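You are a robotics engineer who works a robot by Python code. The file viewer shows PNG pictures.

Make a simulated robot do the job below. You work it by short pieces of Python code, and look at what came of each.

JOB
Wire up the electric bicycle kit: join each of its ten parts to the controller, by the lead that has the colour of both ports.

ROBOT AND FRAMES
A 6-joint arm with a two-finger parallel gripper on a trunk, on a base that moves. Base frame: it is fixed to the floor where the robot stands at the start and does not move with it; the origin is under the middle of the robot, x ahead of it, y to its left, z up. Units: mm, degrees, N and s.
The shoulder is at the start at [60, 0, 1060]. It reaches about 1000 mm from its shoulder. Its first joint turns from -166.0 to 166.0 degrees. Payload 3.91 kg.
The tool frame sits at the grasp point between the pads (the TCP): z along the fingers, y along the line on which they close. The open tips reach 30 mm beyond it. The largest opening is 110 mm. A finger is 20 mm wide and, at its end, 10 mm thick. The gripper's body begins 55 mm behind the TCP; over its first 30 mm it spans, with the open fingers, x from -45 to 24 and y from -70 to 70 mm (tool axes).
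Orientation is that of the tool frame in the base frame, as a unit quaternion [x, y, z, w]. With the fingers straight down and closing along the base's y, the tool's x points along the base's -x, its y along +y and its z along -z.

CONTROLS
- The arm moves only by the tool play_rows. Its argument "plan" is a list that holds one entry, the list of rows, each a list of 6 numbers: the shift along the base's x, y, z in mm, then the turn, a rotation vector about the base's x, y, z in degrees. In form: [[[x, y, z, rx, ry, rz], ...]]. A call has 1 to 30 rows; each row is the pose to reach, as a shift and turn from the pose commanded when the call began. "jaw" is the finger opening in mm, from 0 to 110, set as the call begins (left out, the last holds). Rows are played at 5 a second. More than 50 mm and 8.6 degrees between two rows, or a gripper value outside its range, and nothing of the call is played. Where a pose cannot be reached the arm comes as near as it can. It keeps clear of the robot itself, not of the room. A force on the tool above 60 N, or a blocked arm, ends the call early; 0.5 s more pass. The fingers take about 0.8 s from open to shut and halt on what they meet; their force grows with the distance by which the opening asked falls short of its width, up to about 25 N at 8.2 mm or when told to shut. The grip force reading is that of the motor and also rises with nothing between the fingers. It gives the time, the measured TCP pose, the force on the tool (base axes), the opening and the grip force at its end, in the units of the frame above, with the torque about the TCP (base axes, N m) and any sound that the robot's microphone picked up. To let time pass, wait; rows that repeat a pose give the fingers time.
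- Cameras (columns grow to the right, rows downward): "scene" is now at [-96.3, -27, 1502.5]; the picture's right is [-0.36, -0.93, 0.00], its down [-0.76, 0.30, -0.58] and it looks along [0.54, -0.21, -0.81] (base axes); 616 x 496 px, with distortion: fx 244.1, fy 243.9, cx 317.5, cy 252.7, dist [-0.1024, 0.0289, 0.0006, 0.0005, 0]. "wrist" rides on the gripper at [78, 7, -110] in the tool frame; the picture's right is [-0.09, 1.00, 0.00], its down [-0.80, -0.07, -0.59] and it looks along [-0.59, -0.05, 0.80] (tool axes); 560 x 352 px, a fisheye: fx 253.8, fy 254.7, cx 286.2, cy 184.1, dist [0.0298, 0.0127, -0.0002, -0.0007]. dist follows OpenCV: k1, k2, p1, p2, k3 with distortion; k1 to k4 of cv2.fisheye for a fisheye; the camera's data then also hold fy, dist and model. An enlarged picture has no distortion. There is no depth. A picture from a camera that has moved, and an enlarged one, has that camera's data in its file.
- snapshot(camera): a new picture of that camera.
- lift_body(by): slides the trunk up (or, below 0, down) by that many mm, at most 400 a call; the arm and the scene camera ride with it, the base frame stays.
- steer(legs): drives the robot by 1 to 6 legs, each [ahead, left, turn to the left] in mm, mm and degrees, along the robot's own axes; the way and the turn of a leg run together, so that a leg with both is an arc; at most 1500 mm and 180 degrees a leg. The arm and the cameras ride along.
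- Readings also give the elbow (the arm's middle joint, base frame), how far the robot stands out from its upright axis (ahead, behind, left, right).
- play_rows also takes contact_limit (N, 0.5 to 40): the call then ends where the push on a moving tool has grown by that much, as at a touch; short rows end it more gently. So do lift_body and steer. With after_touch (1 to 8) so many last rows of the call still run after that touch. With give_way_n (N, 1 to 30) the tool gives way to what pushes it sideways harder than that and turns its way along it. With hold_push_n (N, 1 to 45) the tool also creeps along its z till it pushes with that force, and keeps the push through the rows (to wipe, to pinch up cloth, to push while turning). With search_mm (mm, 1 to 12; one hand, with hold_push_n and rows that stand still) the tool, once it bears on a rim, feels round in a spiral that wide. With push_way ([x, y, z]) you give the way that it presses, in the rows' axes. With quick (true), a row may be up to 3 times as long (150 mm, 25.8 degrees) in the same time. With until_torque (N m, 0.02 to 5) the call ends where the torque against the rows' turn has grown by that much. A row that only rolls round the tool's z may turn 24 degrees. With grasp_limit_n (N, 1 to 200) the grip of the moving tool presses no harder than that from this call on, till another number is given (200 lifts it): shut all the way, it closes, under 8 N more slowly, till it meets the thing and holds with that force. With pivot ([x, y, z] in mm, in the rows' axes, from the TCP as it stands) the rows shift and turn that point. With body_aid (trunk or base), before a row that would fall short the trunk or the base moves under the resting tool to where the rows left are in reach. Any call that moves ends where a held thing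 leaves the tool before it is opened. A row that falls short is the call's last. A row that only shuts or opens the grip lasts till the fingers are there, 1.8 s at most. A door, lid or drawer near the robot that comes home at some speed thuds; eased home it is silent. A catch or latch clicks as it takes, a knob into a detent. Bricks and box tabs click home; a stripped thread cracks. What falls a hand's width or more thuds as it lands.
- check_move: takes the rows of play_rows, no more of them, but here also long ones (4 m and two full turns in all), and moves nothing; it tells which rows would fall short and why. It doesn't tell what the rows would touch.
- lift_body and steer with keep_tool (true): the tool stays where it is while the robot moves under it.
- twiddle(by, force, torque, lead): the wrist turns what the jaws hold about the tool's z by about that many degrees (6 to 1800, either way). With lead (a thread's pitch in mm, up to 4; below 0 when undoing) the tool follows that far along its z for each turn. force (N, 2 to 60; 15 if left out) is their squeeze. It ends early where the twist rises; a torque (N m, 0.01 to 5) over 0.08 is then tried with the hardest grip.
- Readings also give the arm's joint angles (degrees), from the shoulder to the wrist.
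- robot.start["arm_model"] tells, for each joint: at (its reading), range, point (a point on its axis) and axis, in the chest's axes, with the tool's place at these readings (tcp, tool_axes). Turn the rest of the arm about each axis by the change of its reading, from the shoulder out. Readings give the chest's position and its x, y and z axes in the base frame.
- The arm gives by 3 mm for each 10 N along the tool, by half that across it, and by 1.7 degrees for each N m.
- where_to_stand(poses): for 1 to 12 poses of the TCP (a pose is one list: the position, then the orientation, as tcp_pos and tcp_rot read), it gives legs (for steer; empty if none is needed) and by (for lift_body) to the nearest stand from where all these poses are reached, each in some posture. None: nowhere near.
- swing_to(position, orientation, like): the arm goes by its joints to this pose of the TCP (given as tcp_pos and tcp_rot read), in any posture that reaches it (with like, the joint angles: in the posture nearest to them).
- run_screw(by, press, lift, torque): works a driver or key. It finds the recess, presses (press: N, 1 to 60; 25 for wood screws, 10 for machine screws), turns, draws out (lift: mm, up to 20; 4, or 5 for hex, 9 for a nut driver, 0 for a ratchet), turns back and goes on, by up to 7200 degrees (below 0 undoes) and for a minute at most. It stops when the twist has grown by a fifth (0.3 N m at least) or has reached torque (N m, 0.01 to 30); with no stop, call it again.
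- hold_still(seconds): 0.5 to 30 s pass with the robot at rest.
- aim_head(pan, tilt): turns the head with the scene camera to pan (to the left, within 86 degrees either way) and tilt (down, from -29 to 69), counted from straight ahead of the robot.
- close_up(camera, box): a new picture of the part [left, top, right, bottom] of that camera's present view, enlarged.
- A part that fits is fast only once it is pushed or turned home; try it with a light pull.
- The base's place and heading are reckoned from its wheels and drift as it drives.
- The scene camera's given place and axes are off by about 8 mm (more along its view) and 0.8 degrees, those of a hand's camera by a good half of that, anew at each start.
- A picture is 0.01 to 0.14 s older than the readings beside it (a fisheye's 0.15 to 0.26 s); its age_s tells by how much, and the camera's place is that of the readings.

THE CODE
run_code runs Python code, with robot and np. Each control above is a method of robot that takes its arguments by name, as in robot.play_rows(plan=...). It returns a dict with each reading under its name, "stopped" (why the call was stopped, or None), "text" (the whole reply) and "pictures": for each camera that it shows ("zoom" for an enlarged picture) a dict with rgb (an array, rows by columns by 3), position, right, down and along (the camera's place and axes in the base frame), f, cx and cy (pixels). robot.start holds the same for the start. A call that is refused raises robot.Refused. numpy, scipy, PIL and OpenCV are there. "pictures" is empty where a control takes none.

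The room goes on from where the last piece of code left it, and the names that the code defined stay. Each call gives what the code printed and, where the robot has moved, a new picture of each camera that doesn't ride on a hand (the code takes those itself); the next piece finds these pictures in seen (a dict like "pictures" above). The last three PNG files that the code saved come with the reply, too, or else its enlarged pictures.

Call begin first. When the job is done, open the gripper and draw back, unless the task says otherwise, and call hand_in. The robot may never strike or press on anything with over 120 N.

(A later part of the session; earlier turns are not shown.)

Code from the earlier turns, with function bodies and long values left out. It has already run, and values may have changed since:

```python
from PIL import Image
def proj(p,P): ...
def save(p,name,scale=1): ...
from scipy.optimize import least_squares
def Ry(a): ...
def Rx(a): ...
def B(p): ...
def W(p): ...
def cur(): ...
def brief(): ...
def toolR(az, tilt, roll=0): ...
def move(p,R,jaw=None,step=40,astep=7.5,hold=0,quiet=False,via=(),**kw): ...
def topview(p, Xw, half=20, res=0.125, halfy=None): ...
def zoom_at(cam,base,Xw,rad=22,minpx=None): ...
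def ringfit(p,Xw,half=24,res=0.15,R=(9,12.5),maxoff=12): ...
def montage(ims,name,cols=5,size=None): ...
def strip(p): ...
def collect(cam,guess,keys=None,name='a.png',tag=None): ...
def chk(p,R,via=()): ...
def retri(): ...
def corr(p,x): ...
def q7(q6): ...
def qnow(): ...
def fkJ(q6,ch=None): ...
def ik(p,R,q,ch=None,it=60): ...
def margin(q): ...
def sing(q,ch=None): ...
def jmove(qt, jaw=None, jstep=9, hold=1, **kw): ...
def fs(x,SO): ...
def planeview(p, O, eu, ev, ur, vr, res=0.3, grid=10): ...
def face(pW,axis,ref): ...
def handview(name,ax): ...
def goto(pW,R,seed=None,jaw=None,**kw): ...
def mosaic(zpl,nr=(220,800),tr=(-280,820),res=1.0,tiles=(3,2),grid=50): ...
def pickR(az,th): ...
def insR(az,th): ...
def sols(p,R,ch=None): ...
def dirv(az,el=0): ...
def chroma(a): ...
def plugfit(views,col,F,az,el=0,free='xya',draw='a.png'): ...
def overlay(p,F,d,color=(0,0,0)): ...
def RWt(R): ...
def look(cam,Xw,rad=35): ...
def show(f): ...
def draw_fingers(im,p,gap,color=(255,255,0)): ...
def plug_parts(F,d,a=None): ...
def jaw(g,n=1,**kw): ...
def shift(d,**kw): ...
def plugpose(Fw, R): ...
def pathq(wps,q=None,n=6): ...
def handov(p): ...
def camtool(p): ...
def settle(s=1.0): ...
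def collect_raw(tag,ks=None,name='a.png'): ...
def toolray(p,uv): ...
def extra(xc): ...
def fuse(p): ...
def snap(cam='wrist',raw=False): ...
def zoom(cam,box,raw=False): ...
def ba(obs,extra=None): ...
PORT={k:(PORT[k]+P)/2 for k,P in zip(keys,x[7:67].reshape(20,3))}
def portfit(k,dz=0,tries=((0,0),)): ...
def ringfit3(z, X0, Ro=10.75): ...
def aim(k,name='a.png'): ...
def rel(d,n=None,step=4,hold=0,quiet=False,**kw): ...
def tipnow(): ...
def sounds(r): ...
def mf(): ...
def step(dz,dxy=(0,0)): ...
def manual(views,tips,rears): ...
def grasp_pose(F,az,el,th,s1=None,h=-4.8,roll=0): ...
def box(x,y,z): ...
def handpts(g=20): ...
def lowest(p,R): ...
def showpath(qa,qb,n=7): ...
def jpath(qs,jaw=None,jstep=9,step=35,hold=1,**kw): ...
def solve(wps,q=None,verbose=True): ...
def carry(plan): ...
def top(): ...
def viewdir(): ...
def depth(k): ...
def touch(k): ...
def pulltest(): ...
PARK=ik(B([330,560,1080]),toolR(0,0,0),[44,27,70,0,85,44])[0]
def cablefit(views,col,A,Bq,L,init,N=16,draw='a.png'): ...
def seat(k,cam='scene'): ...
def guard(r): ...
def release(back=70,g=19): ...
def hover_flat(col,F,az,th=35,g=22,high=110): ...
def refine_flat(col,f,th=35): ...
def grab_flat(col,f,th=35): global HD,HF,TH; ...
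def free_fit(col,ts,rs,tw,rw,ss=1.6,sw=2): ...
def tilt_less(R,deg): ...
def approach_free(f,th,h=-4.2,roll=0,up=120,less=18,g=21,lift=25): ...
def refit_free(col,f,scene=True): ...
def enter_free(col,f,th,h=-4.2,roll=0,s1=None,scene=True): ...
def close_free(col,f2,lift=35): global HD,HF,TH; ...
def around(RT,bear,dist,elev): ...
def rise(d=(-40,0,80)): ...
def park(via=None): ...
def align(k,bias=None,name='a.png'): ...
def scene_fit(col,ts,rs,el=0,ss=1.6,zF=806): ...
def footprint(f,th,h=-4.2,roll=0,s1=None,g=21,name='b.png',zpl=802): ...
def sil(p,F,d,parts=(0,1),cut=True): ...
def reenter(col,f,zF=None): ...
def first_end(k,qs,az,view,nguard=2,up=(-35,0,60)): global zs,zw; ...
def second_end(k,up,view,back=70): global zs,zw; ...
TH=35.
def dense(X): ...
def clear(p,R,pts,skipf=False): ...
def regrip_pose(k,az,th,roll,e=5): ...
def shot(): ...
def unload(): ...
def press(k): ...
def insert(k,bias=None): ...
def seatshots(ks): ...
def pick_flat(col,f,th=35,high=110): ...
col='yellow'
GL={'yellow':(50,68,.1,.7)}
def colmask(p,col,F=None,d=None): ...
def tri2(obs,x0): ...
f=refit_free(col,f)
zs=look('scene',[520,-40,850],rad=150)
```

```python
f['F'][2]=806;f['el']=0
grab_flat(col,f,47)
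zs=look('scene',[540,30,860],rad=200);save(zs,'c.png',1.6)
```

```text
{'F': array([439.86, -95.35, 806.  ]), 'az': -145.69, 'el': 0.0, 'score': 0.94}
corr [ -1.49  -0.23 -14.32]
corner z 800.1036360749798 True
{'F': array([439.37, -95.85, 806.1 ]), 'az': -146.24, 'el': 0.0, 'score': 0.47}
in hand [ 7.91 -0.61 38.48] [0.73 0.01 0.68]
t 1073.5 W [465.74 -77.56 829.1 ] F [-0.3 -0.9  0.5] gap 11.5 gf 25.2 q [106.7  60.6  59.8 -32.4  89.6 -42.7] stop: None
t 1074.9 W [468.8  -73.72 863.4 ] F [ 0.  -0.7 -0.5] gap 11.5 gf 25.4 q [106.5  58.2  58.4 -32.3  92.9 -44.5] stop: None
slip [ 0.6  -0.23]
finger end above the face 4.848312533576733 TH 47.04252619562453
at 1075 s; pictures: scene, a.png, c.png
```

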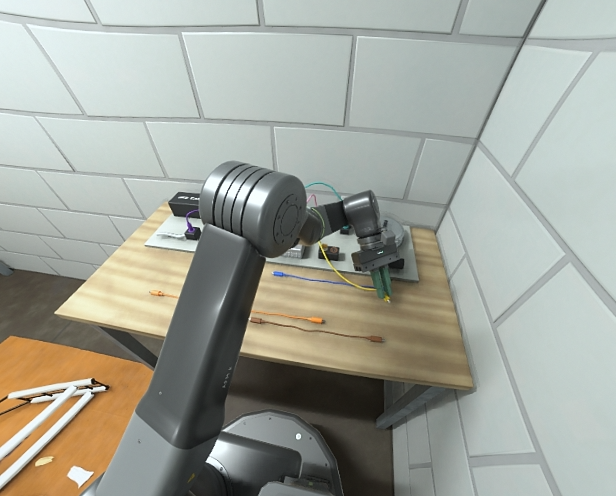

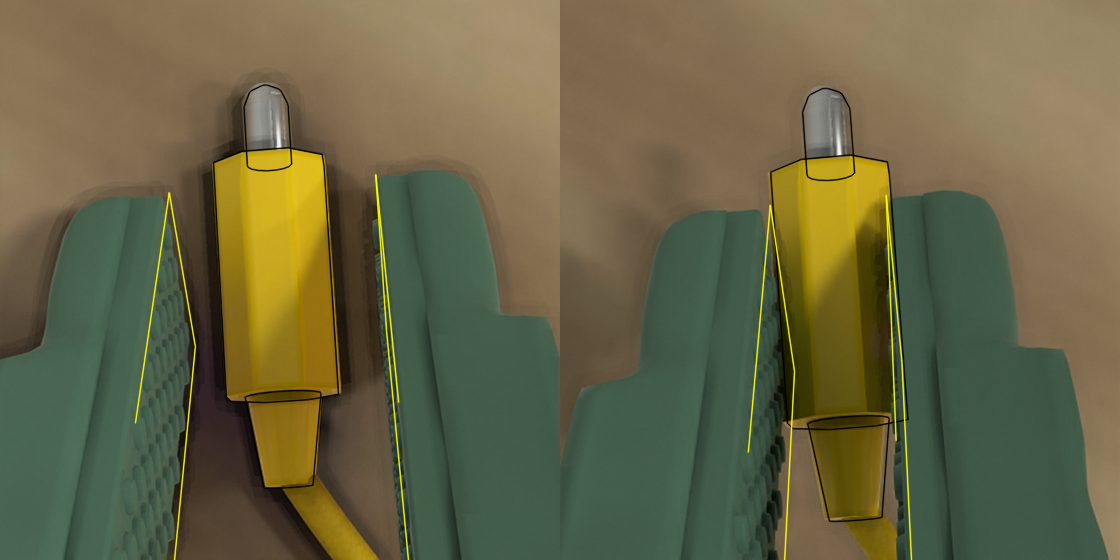

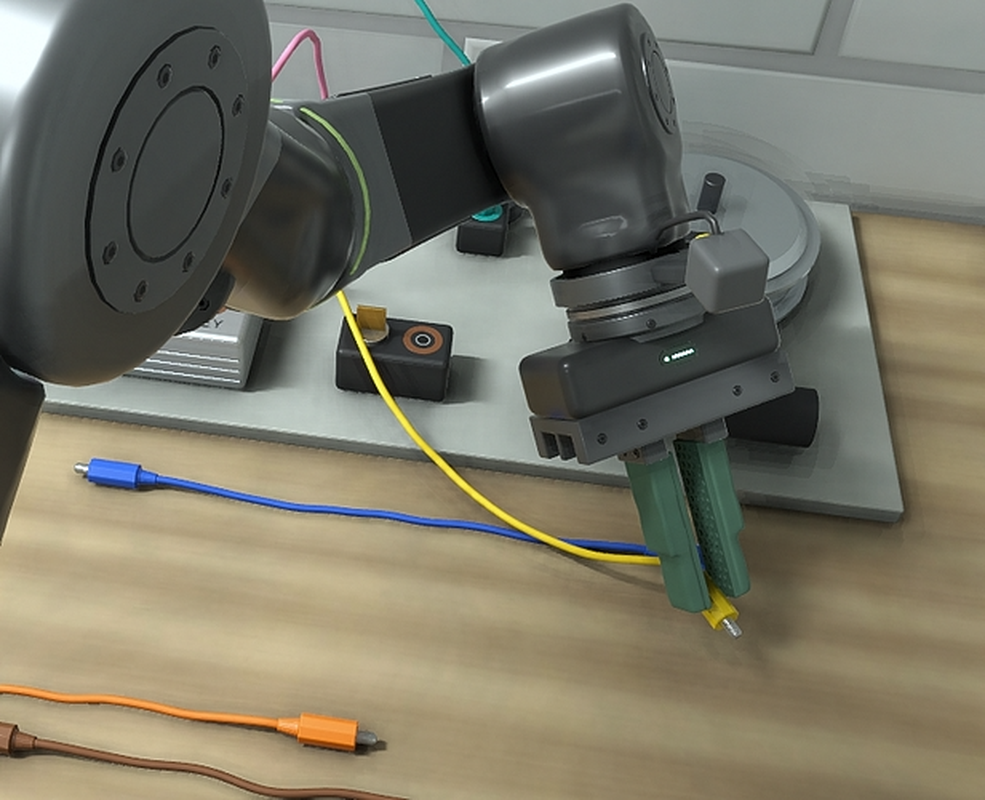

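```python
k='p_yellow';RT=PORT['c_yellow']+[0,0,37]
plan=[(around(RT,-113,365,14),40,-22),(around(RT,-102,375,26),38,12),(around(RT,-84,380,24),24,38),(around(RT,-69,390,17),16,TH),([712,-110,932],16,TH),(PORT[k]+[3,-3,32],16,TH)]
for P,a,t in plan: print(np.round(P),a,t)
qs=carry(plan)
for q in qs:
    p,R,J,pts=fkJ(q);print([W(x).round(0) for x in pts[-3:]])
```

```text
[ 454. -104.  942.] 40 -22
[ 522. -108. 1018.] 38 12
[ 629. -124. 1008.] 24 38
[ 726. -126.  967.] 16 47.04252619562453
[ 712 -110  932] 16 47.04252619562453
[684. -88. 894.] 16 47.04252619562453
[111.  46.  55. -19.  90. -60.] sing 99 lowz 834 maxn 574
[121.  45.  35.  11.  95. -68.] sing 84 lowz 943 maxn 566
[124.  51.  29.  32.  80. -59.] sing 79 lowz 1012 maxn 645
[121.  61.  21.  36.  67. -53.] sing 70 lowz 972 maxn 738
[121.  58.  32.  38.  61. -58.] sing 70 lowz 937 maxn 738
[121.  54.  44.  42.  54. -64.] sing 83 lowz 899 maxn 724
[array([ 326.,  108., 1187.]), array([ 530.,  -41., 1165.]), array([ 510.,  -57., 1100.])]
[array([ 314.,   47., 1229.]), array([ 489., -134., 1258.]), array([ 500., -125., 1189.])]
[array([ 327.,    5., 1198.]), array([ 497., -182., 1205.]), array([ 537., -164., 1150.])]
[array([ 377.,    2., 1142.]), array([ 560., -174., 1140.]), array([ 609., -160., 1092.])]
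[array([ 364.,   14., 1143.]), array([ 546., -158., 1104.]), array([ 595., -143., 1057.])]
[array([ 342.,   28., 1145.]), array([ 518., -136., 1067.]), array([ 567., -122., 1019.])]
at 1075 s; pictures: none, as the robot has not moved
```

```python
p=seen['scene']
def onplane(p,uv,z):
    s=least_squares(lambda x:np.ravel(proj(p,B(np.array([[x[0],x[1],z]]))))-np.array(uv),[450.,-100.]);return s.x.round(0)
ps=snap('scene')
print(onplane(ps,(437,230),800),onplane(ps,(475,387),800),onplane(ps,(453,300),800))
```

```text
[ 815. -294.] [ 270. -294.] [ 503. -288.]
at 1075 s; pictures: none, as the robot has not moved
```

```python
guard(jpath(qs[:2],step=12));guard(jpath(qs[2:4],step=10,contact_limit=4));settle(.5)
zw=snap();save(zw,'b.png',2)
zs=look('scene',[640,40,900],rad=210);save(zs,'c.png',1.6)
```

```text
t 1080.2 W [ 523.5 -109.1 1059.2] F [-0.8 -0.3 -0.3] gap 11.5 gf 25.2 q [120.5  45.4  34.5  11.5  95.2 -67.6] stop: None
t 1089.5 W [ 702.1  -133.68 1001.9 ] F [-0.3  0.1 -0.5] gap 11.4 gf 24.8 q [121.3  60.6  20.8  36.3  67.7 -52.8] stop: None
at 1090 s; pictures: scene, b.png, c.png
```

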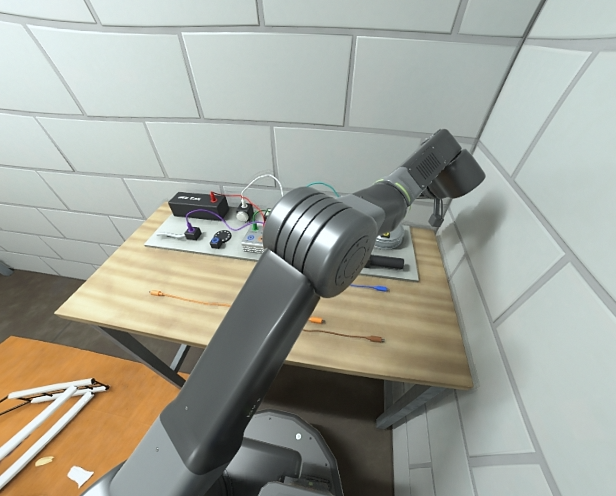

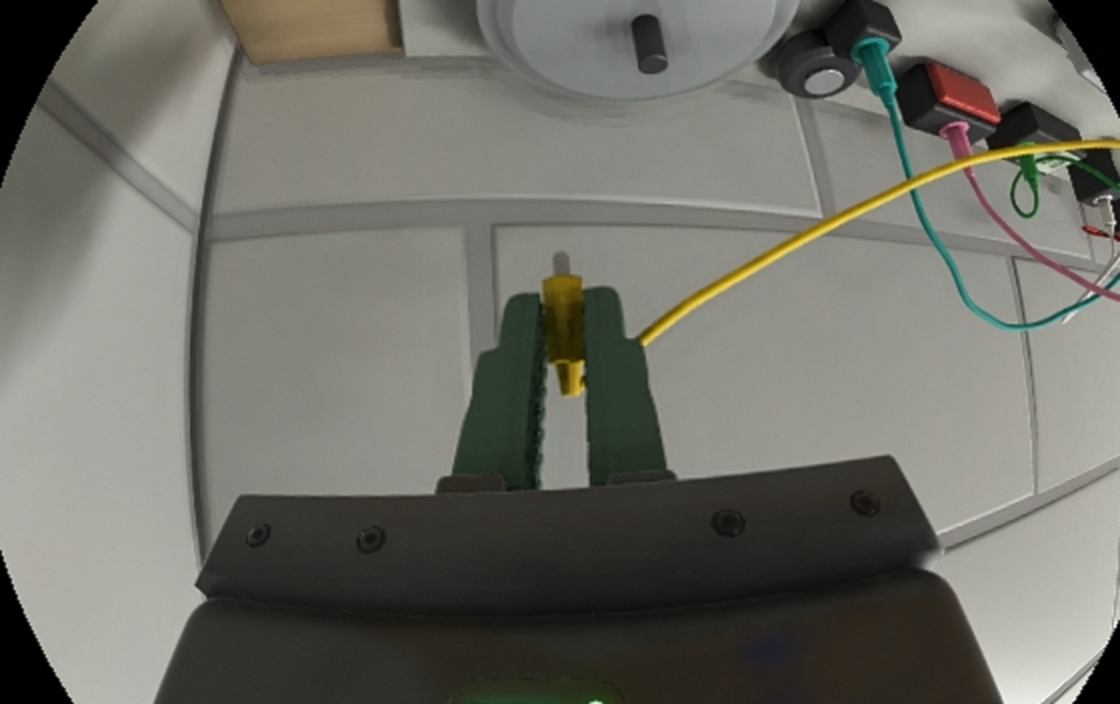

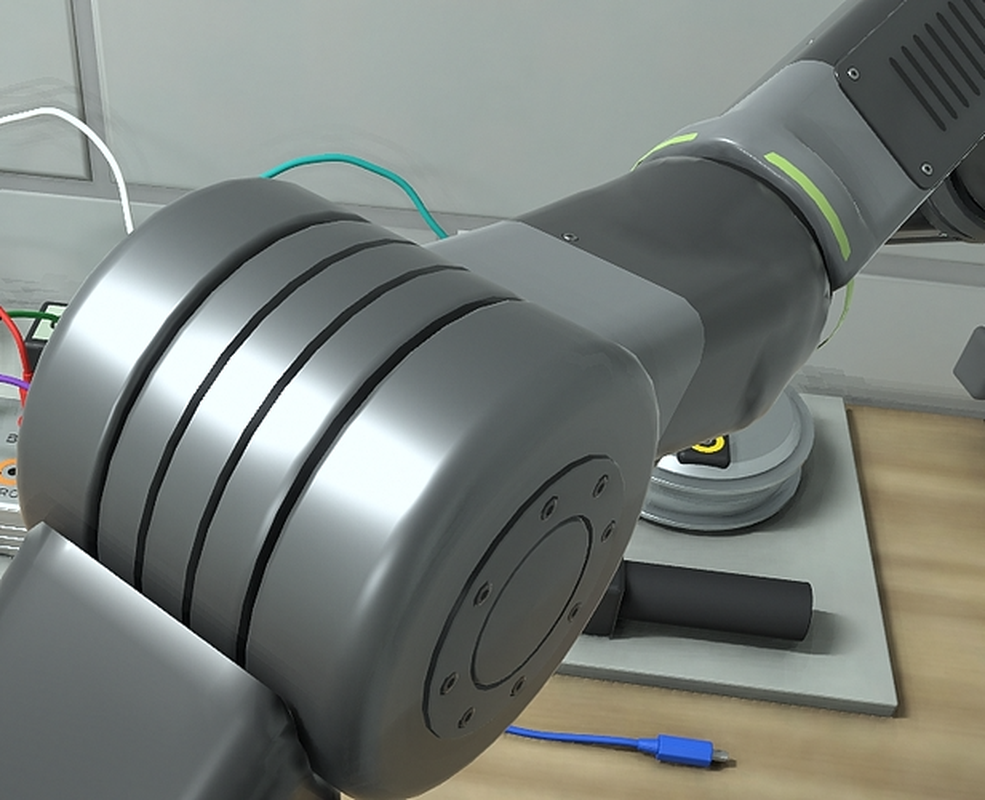

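```python
guard(jpath(qs[4:],step=8,contact_limit=4))
Rv=insR(16,TH);move(plugpose(PORT[k]+[0,0,22],Rv),Rv,hold=2);settle(.5)
zw=snap();save(zw,'b.png',2)
X,tip,z=aim(k)
```

```text
t 1094.2 W [658.91 -95.63 927.4 ] F [ 0.  -0.4  0.2] gap 11.4 gf 24.7 q [120.6  54.3  44.2  41.6  53.5 -64.2] stop: None
t 1094.9 W [659.97 -90.63 916.7 ] F [0.2 0.4 0. ] gap 11.4 gf 24.8 q [120.4  54.5  45.1  42.2  52.4 -65.1] stop: None
port: plane [-0.09  0.14  0.  ] 3d [ 0.39  0.23 -0.19] n 120 | tip-port3d [ 0.2   0.25 13.15] tip-map [ 0.6   0.48 12.96] axis [-0. -0. -1.]
at 1095 s; pictures: scene, b.png, a.png
```

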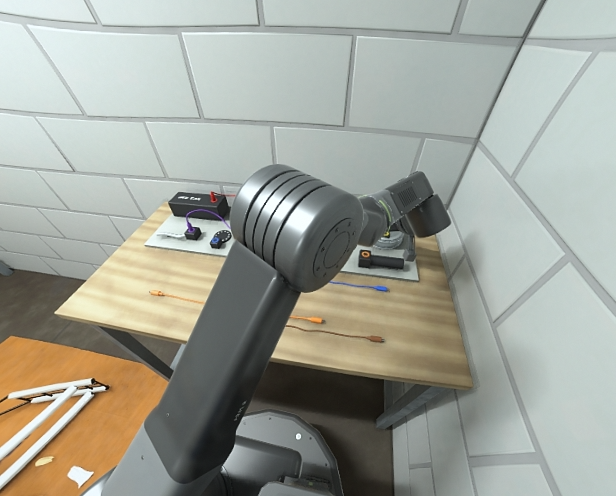

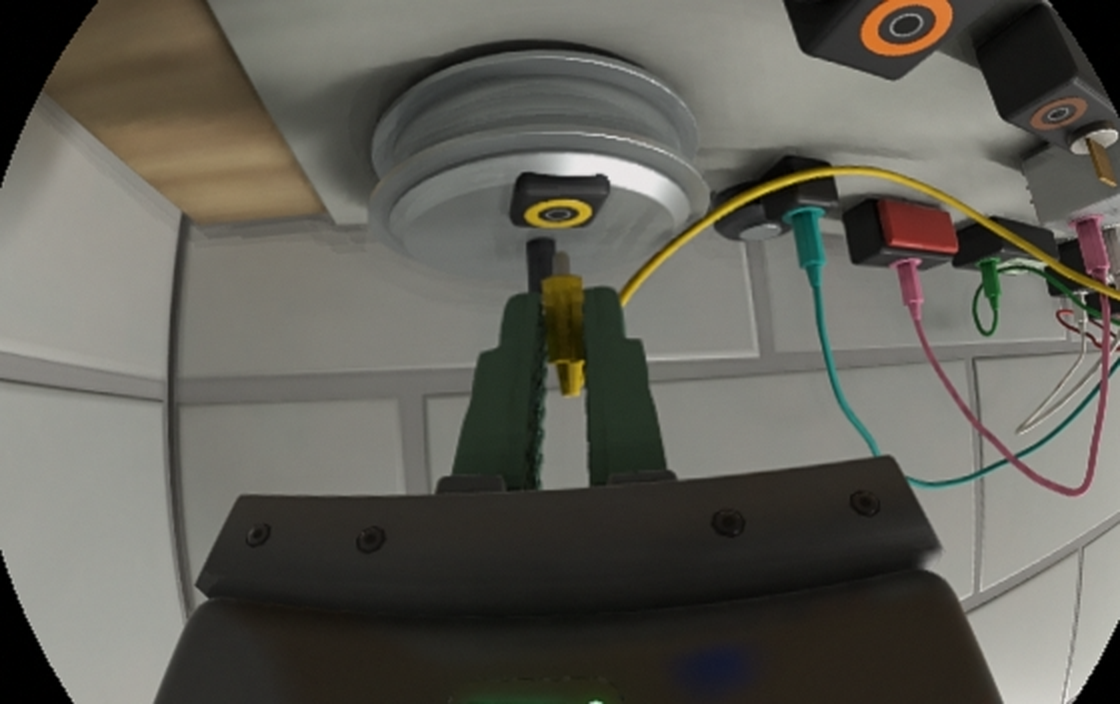

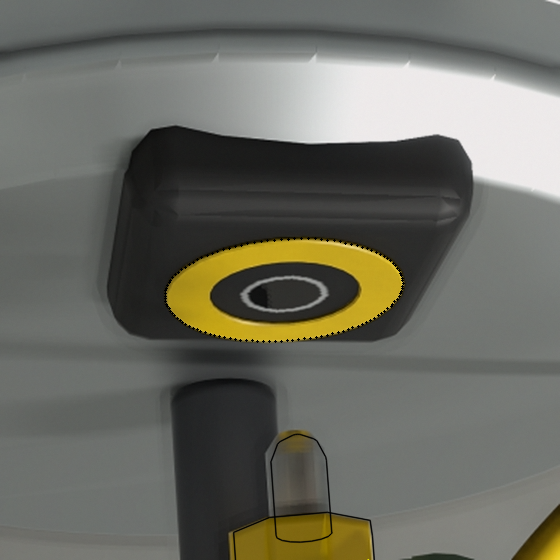

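```python
ok=insert(k)
if ok:
    release(70);rise([-45,0,70]);settle(.5)
zw=snap();save(zw,'b.png',2)
sh=seatshots(['p_yellow','p_teal']);montage(sh,'c.png')
```

```text
port: plane [-0.09  0.14  0.  ] 3d [ 0.41  0.24 -0.2 ] n 119 | tip-port3d [ 0.29 -0.14 13.16] tip-map [ 0.7   0.09 12.97] axis [-0. -0. -1.]
port: plane [-1.55 -1.69  0.  ] 3d [ 0.49 -1.28 -0.75] n 117 | tip-port3d [-0.28  1.03  3.36] tip-map [ 0.21 -0.25  2.61] axis [-0. -0. -1.]
touch: tip [-0.48 -0.97 -4.49] F [0.86 0.36 0.61] stopped []
  dz -4 tip [ 0.34 -1.81 -4.84] F [0.52 0.85 7.01] []
  dz -1.8 tip [ 0.77 -2.62 -4.2 ] F [0.01 1.44 9.77] []
  dz -1.8 tip [-0.72 -1.09 -6.6 ] F [ 0.28  1.67 11.51] []
  dz -1.8 tip [-0.23 -1.67 -9.3 ] F [0.57 1.44 8.87] ['heard: snap']
  dz -1.8 tip [ 1.06 -1.24 -9.77] F [ 0.51  1.57 10.16] []
  dz -1.8 tip [ 1.03 -1.29 -9.72] F [ 0.41  2.02 13.55] []
  dz -1.8 tip [ 1.16 -1.23 -9.66] F [ 0.07  2.65 17.4 ] []
  dz 6.0 tip [ 1.   -1.24 -9.78] F [0.54 1.39 6.19] []
  dz 1.8 tip [ 0.91 -1.14 -9.75] F [0.88 0.59 2.69] []
final tip [ 0.06 -1.17 -9.29] ok True
t 1112.0 W [659.88 -93.38 892.7 ] F [0.5 0.  0.7] gap 19.4 gf 0.0 q [120.7  56.   46.1  44.   51.1 -67.5] stop: None
t 1115.2 W [ 609.71 -106.1   942.1 ] F [0.  0.4 1. ] gap 19.4 gf 0.0 q [124.1  49.2  51.2  44.2  54.7 -69. ] stop: None
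t 1119.0 W [ 563.87 -106.36 1010.  ] F [-0.1  0.1 -0.6] gap 19.4 gf 0.0 q [126.5  41.2  53.9  42.6  60.1 -66.7] stop: None
at 1120 s; pictures: scene, a.png, b.png, c.png
```

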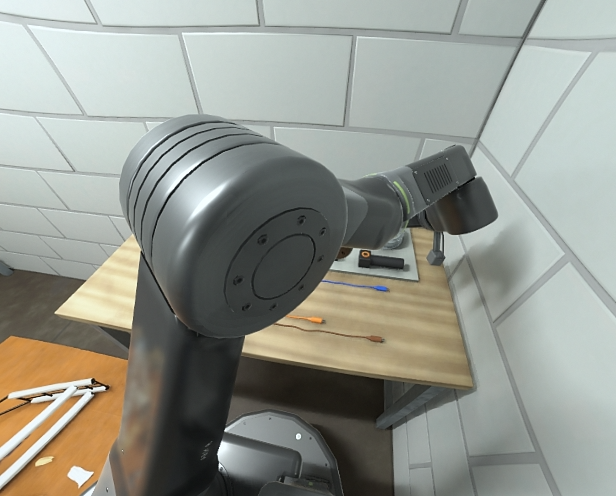

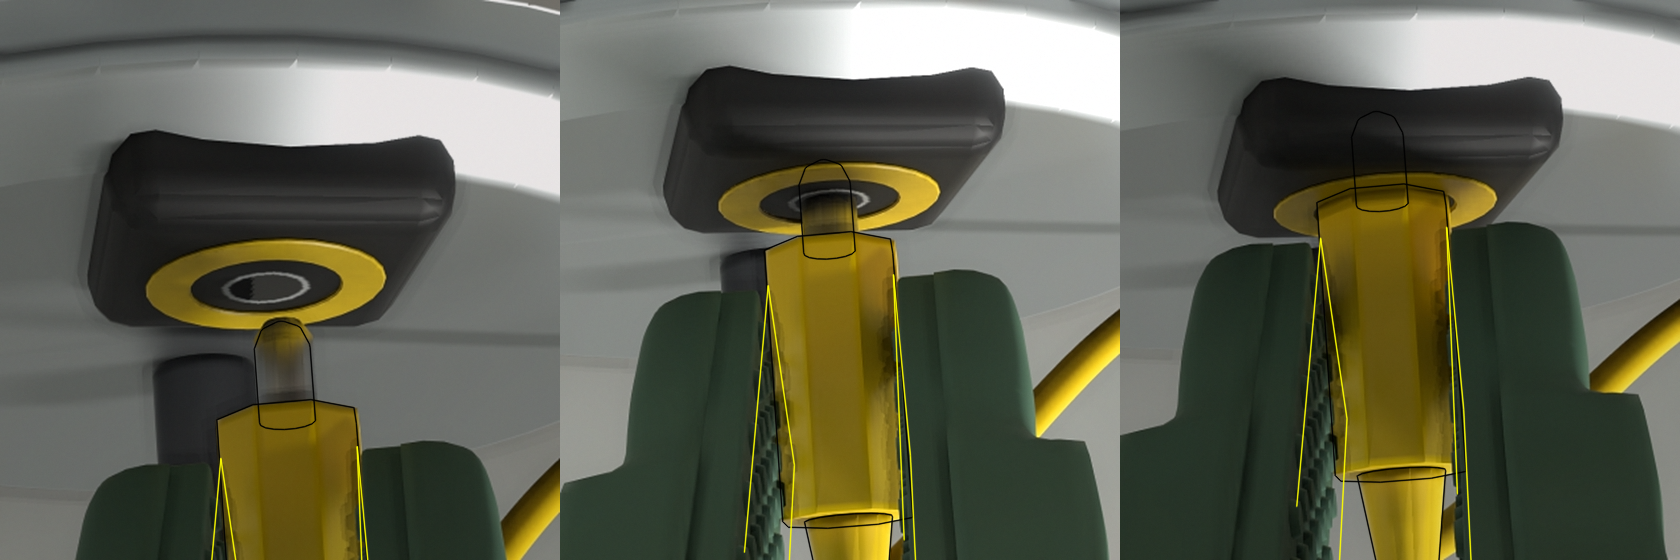

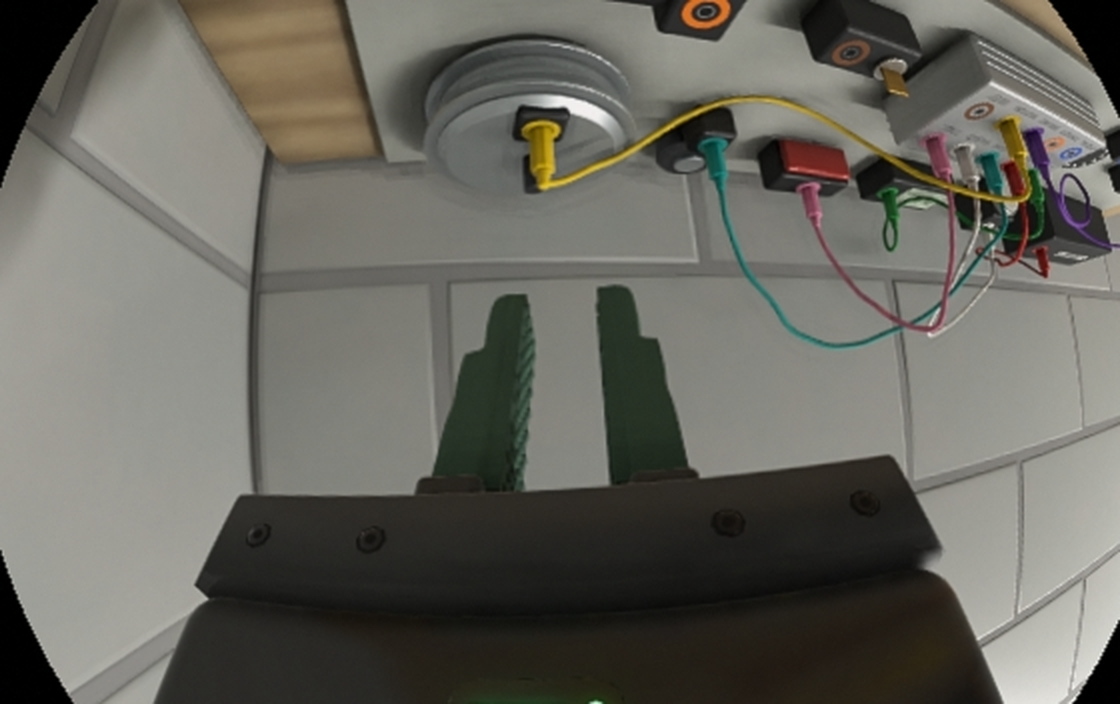

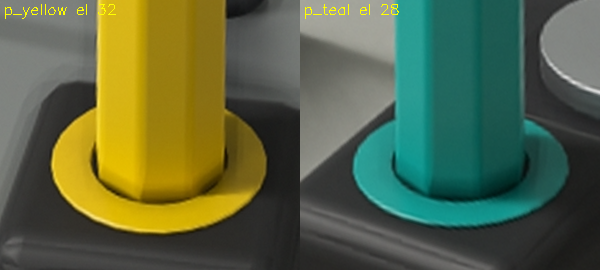

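```python
qs=solve([([520,-40,1070],tilt_less(cur()[1],20))]);showpath(qs[0],PARK)
guard(jpath(qs,step=20));jpath([PARK]);settle(.5)
zs=look('scene',[600,60,860],rad=210);save(zs,'c.png',1.6)
XY=cablefit([zw,zs],'yellow',PORT['c_yellow']+[0,0,37],PORT['p_yellow']+[0,0,37],423,[[595,205,920],[610,150,895],[640,70,830],[660,0,850]],N=20,draw='b.png');print(XY.round(0))
col='brown';k='c_brown'
v=look('scene',[342,230,806],rad=45)
f=plugfit([v],col,[342,243,806],92);show(f)
```

```text
[118.  32.  56.  19.  73. -47.] sing 99 lowz 982 maxn 600
[118.  32.  56.  19.  73. -47.] tcp [ 520.  -40. 1070.] low [ 530.  -59. 1039.] maxn 547 wrist [ 461.  -57. 1190.] sing 103
[105.  30.  58.  16.  75. -31.] tcp [ 544.   85. 1070.] low [ 551.   68. 1036.] maxn 571 wrist [ 499.   59. 1194.] sing 105
[ 92.  28.  61.  13.  78. -15.] tcp [ 541.  206. 1070.] low [ 543.  190. 1035.] maxn 576 wrist [ 510.  177. 1198.] sing 107
[79. 26. 63. 10. 81.  1.] tcp [ 514.  317. 1071.] low [ 512.  301. 1037.] maxn 554 wrist [ 496.  291. 1203.] sing 110
[66. 25. 65.  6. 84. 17.] tcp [ 467.  415. 1073.] low [ 461.  398. 1040.] maxn 511 wrist [ 459.  395. 1207.] sing 112
[53. 23. 68.  3. 86. 33.] tcp [ 404.  496. 1077.] low [ 395.  477. 1045.] maxn 449 wrist [ 402.  485. 1211.] sing 115
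[40. 21. 70. -0. 89. 49.] tcp [ 330.  558. 1080.] low [ 320.  537. 1050.] maxn 375 wrist [ 329.  558. 1215.] sing 118
t 1121.2 W [ 519.08  -39.22 1069.8 ] F [ 0.3 -0.4  0.7] gap 19.4 gf 0.0 q [117.8  32.1  55.9  19.6  72.7 -47.2] stop: None
t 1127.2 W [ 327.65  559.81 1081.6 ] F [0.3 1.3 1.2] gap 19.4 gf 0.0 q [40.3 20.7 70.1 -0.1 89.1 49.2] stop: None
[[592. 222. 889.]
 [594. 222. 908.]
 [600. 204. 910.]
 [610. 185. 908.]
 [621. 170. 900.]
 [633. 158. 888.]
 [645. 148. 873.]
 [656. 137. 858.]
 [664. 124. 844.]
 [670. 109. 831.]
 [676.  91. 821.]
 [682.  72. 816.]
 [690.  53. 815.]
 [697.  34. 820.]
 [704.  16. 829.]
 [708.  -2. 840.]
 [709. -19. 852.]
 [705. -37. 864.]
 [699. -54. 876.]
 [690. -70. 888.]
 [681. -85. 899.]]
{'F': array([342.77, 245.52, 806.  ]), 'az': 90.81, 'el': 0.0, 'score': 0.79}
at 1128 s; pictures: scene, c.png, b.png, a.png
```

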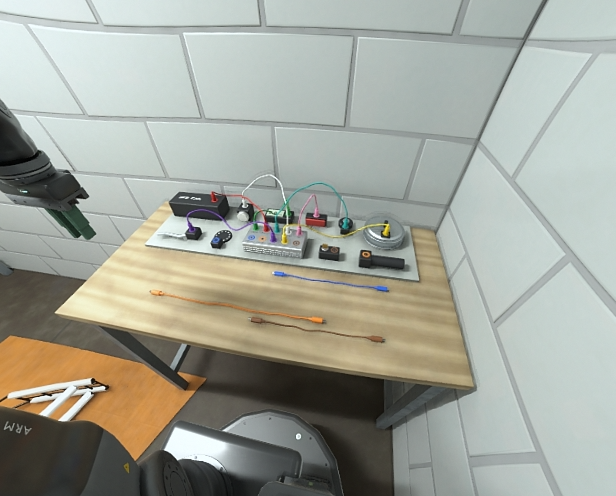

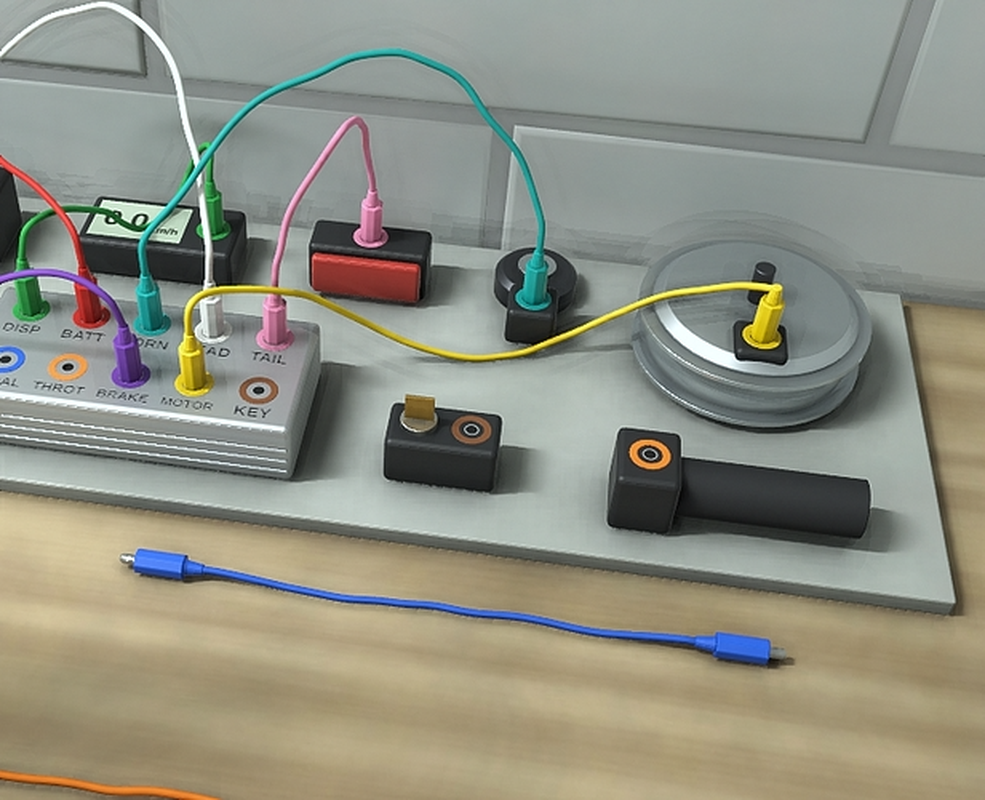

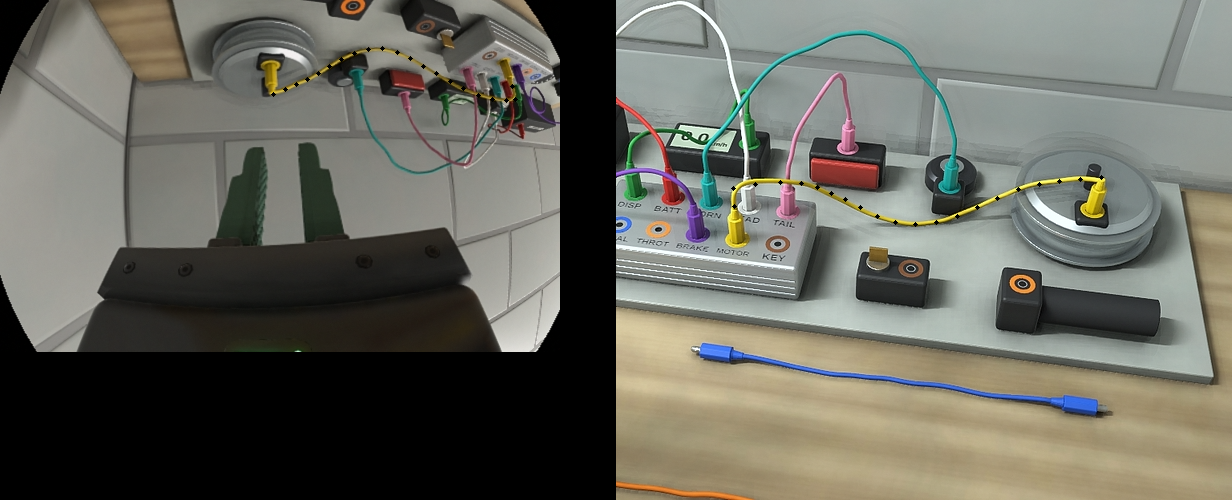

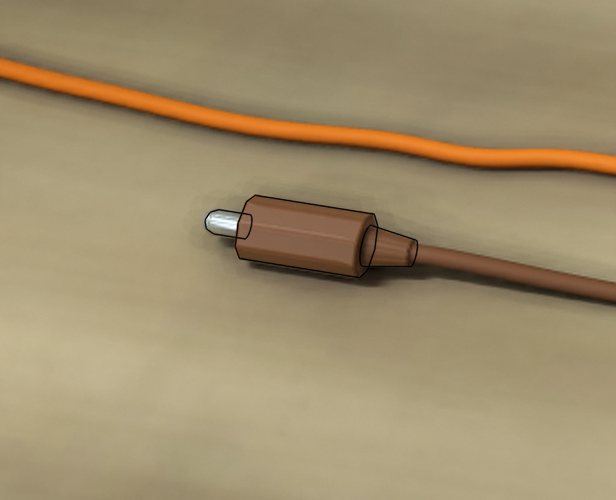

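```python
def hover_flat(f,th=35,high=110,g=20):
    p,R=grasp_pose(f['F'],f['az'],0,th,h=-5.2);ph=p-RWt(R)[:,2]*22+[0,0,16]
    seed=[70,50,85,-42,81,-35] if dirv(f['az'])[1]<0 else [100,40,90,55,75,45]
    qg,ok=ik(B(ph+[0,0,high]),R,seed);assert ok and margin(qg)>2,qg
    mids=[qnow()+(qg-qnow())*s_ for s_ in np.linspace(0,1,12)];L=[lowest(*fkJ(m)[:2]) for m in mids]
    print(qg.round(0),'low',round(min(l[0][2] for l in L)),'maxn',round(max(l[1] for l in L)))
    assert max(l[1] for l in L)<600 and min(l[0][2] for l in L)>900
    jpath([qg],jaw=g);move(ph,R,hold=1);settle(.5)
hover_flat(f,g=19)
zw=look('wrist',f['F']-dirv(f['az'])*13,rad=32)
f2=plugfit([zw],col,f['F'],f['az']);show(f2)
footprint(f2,35,h=-5.2,g=19)
Image.fromarray((colmask(zw,col)*255).astype(np.uint8)).save('c.png')
```

```text
[115.  27.  89.  47.  94.  54.] low 939 maxn 461
t 1131.4 W [341.71 190.93 965.3 ] F [-0.2 -0.4  0.5] gap 19.4 gf 0.1 q [115.   26.8  89.1  47.5  94.5  53.5] stop: None
t 1133.1 W [342.37 194.13 853.8 ] F [-0.5 -0.1  1. ] gap 19.4 gf 0.0 q [114.6  39.1  93.2  47.6  83.2  42. ] stop: None
{'F': array([341.18, 245.73, 806.  ]), 'az': 90.88, 'el': 0.0, 'score': 0.5}
[[350.93 229.71 800.8 ]
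 [361.93 229.88 800.8 ]]
[[331.93 229.42 800.8 ]
 [320.93 229.25 800.8 ]]
at 1134 s; pictures: scene, a.png, b.png, c.png
```

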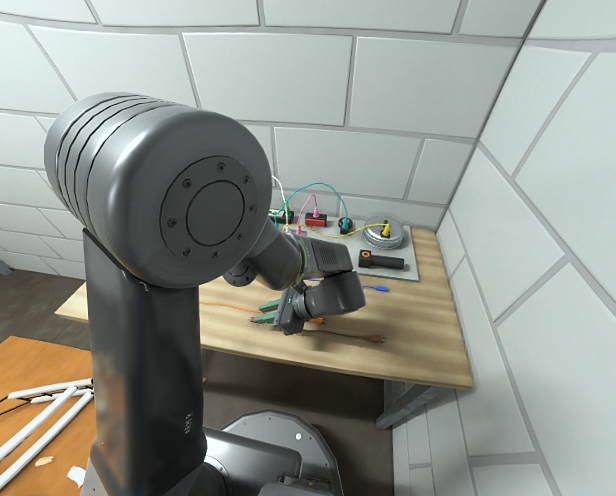

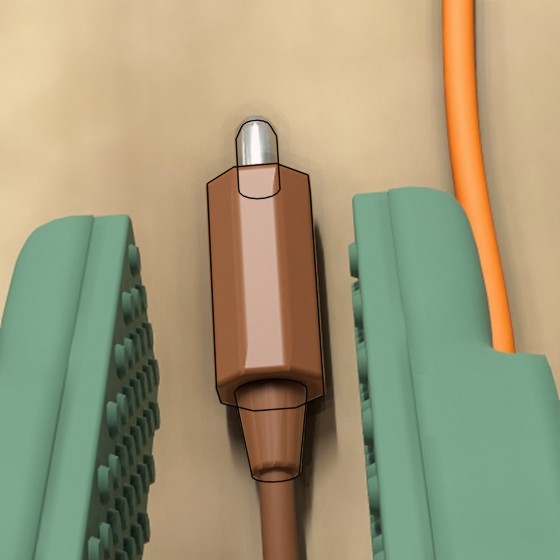

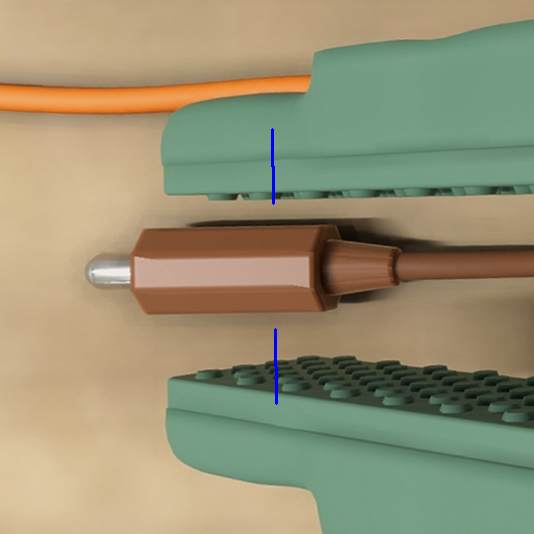

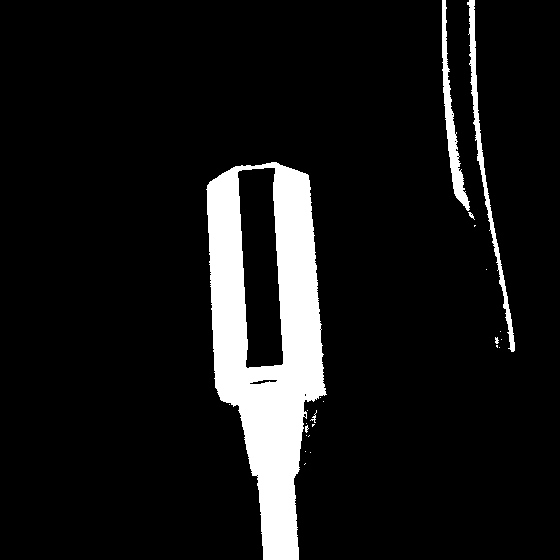

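```python
GL['brown']=(0,22,.1,.6)
f=refine_flat(col,f2)
grab_flat(col,f,35)
```

```text
{'F': array([341.18, 245.71, 806.  ]), 'az': 90.92, 'el': 0.0, 'score': 0.96}
{'F': array([341.24, 244.57, 806.  ]), 'az': 90.97, 'el': 0.0, 'score': 0.96}
corr [ -1.1   -0.72 -13.92]
corner z 800.231886667982 True
{'F': array([342.22, 244.95, 806.23]), 'az': 90.91, 'el': 0.0, 'score': 0.96}
in hand [ 3.82  1.32 39.28] [0.57 0.   0.82]
t 1140.9 W [341.77 210.54 825.  ] F [ 0.3 -0.5  2.2] gap 11.4 gf 25.7 q [112.9  42.   95.2  49.4  79.2  38.9] stop: None
t 1142.2 W [341.77 205.66 861.2 ] F [-0.5  0.6 -0.2] gap 11.4 gf 25.0 q [113.3  37.6  94.3  48.5  82.7  42.8] stop: None
slip [ 0.19 -0.48]
finger end above the face 4.247501141764763 TH 34.99037685780218
at 1143 s; pictures: scene, a.png
```

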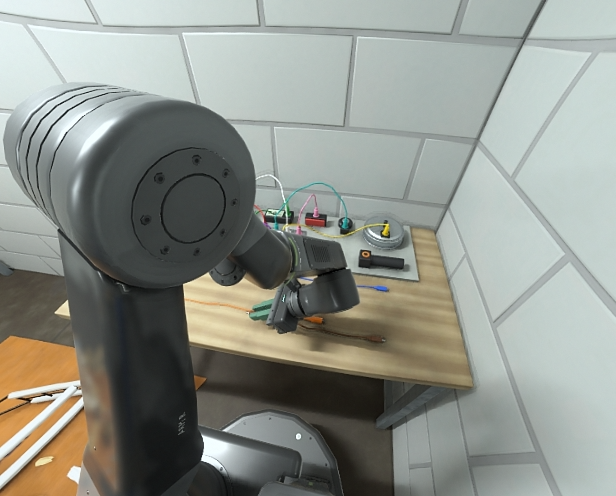

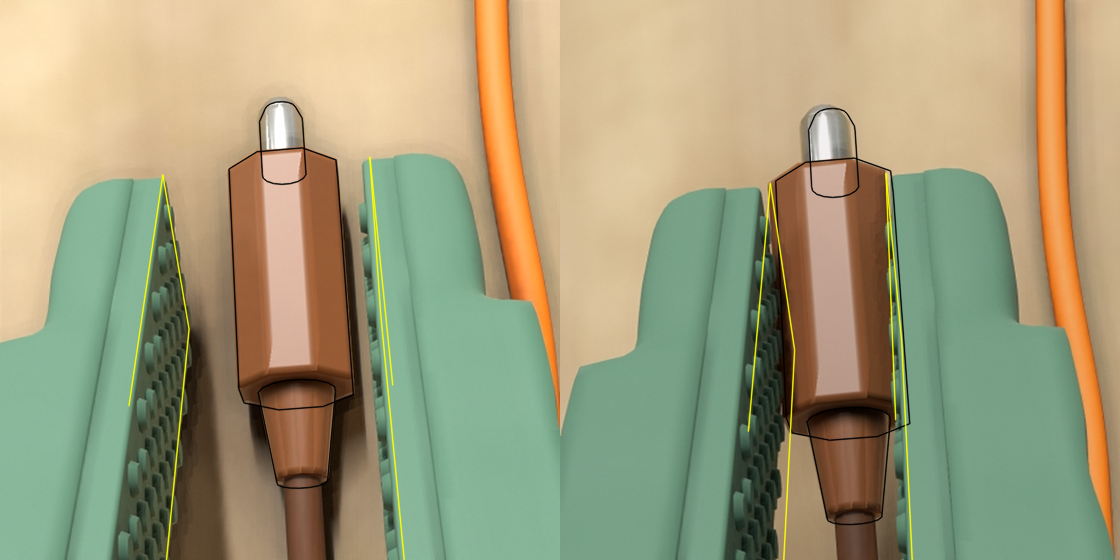

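```python
plan=[([345,175,920],-89,-35),([372,110,985],-95,0),([450,100,992],-82,22),([525,145,955],-45,28),([570,180,902],-20,TH),(PORT[k]+[-4,0,28],-16,TH)]
qs=carry(plan)
guard(jpath(qs[:2],step=15));guard(jpath(qs[2:4],step=10));settle(.5)
zs=look('scene',[480,80,860],rad=200);save(zs,'c.png',1.6)
```

```text
[112.  24.  89.  32.  84.  58.] sing 141 lowz 835 maxn 405
[100.  16.  85.  -0.  79.  84.] sing 118 lowz 920 maxn 429
[ 90.  23.  82. -23.  73.  88.] sing 107 lowz 993 maxn 504
[ 85.  26.  87. -27.  51.  63.] sing 80 lowz 960 maxn 550
[ 85.  30.  94. -31.  27.  48.] sing 42 lowz 906 maxn 583
[ 86.  34.  92. -29.  24.  43.] sing 37 lowz 884 maxn 601
t 1146.8 W [ 369.05  106.72 1024.2 ] F [ 0.6 -0.3 -0.3] gap 11.4 gf 25.1 q [100.1  16.2  85.1  -0.5  78.6  84.2] stop: None
t 1151.1 W [514.09 156.42 992.1 ] F [-0.6 -0.4 -1. ] gap 11.4 gf 24.8 q [ 85.4  25.8  86.4 -26.5  51.5  62.5] stop: None
at 1152 s; pictures: scene, c.png
```

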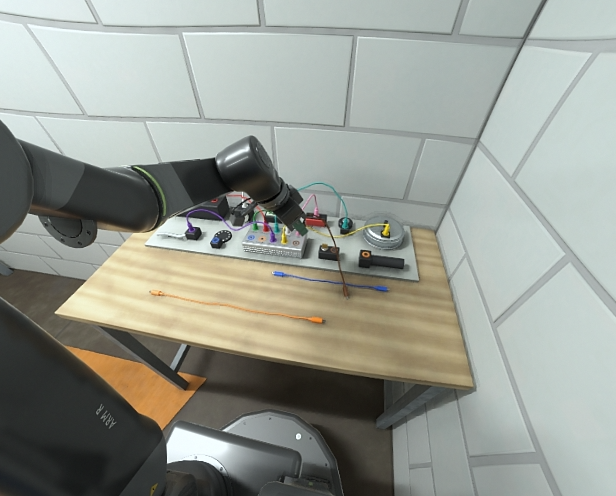

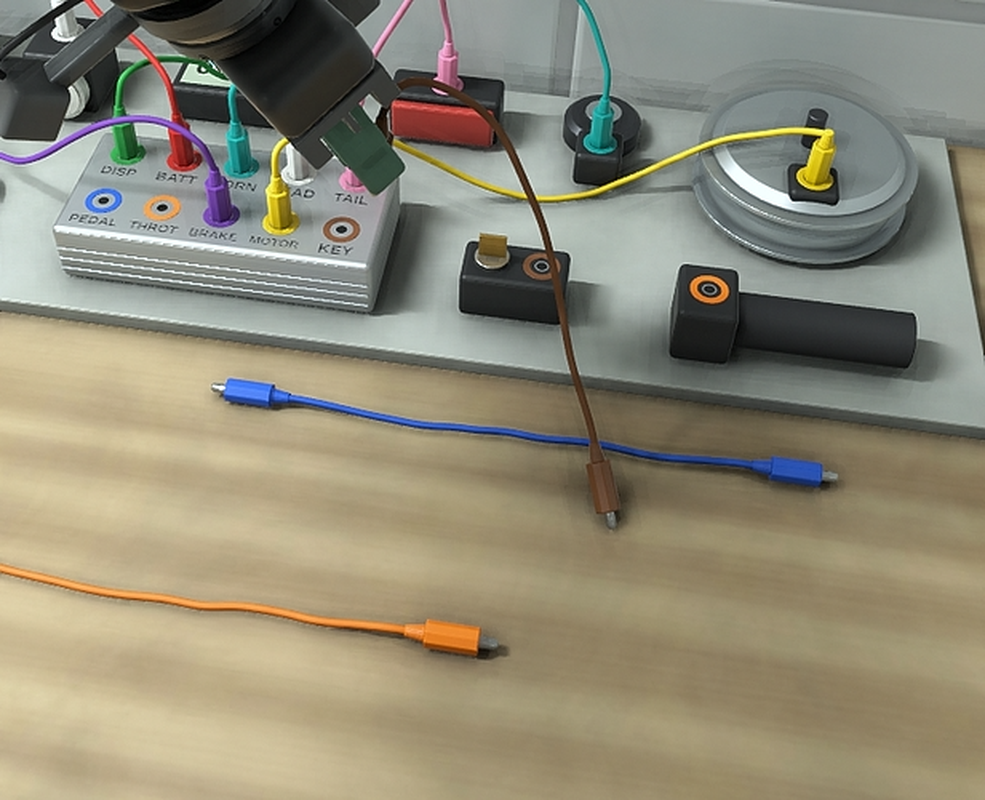

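```python
guard(jpath(qs[4:],step=8,contact_limit=4))
Rv=insR(-16,TH);move(plugpose(PORT[k]+[0,0,22],Rv),Rv,hold=2);settle(.5)
X,tip,z=aim(k)
zw=snap();save(zw,'b.png',2)
zs=look('scene',[520,100,860],rad=170);save(zs,'c.png',1.6)
```

```text
t 1156.4 W [568.33 191.69 916.5 ] F [ 0.4 -0.4 -0.7] gap 11.4 gf 24.9 q [ 85.6  33.3  91.9 -28.9  24.   43. ] stop: None
t 1157.1 W [574.16 192.   908.3 ] F [0.2 0.3 0. ] gap 11.4 gf 25.2 q [ 85.8  34.7  91.5 -29.9  22.7  44.2] stop: None
port: plane [-0.61 -0.75  0.  ] 3d [ 0.19 -1.05 -0.48] n 120 | tip-port3d [ 0.51  1.69 12.88] tip-map [ 0.7   0.64 12.4 ] axis [ 0.01 -0.   -1.  ]
at 1158 s; pictures: scene, a.png, b.png, c.png
```

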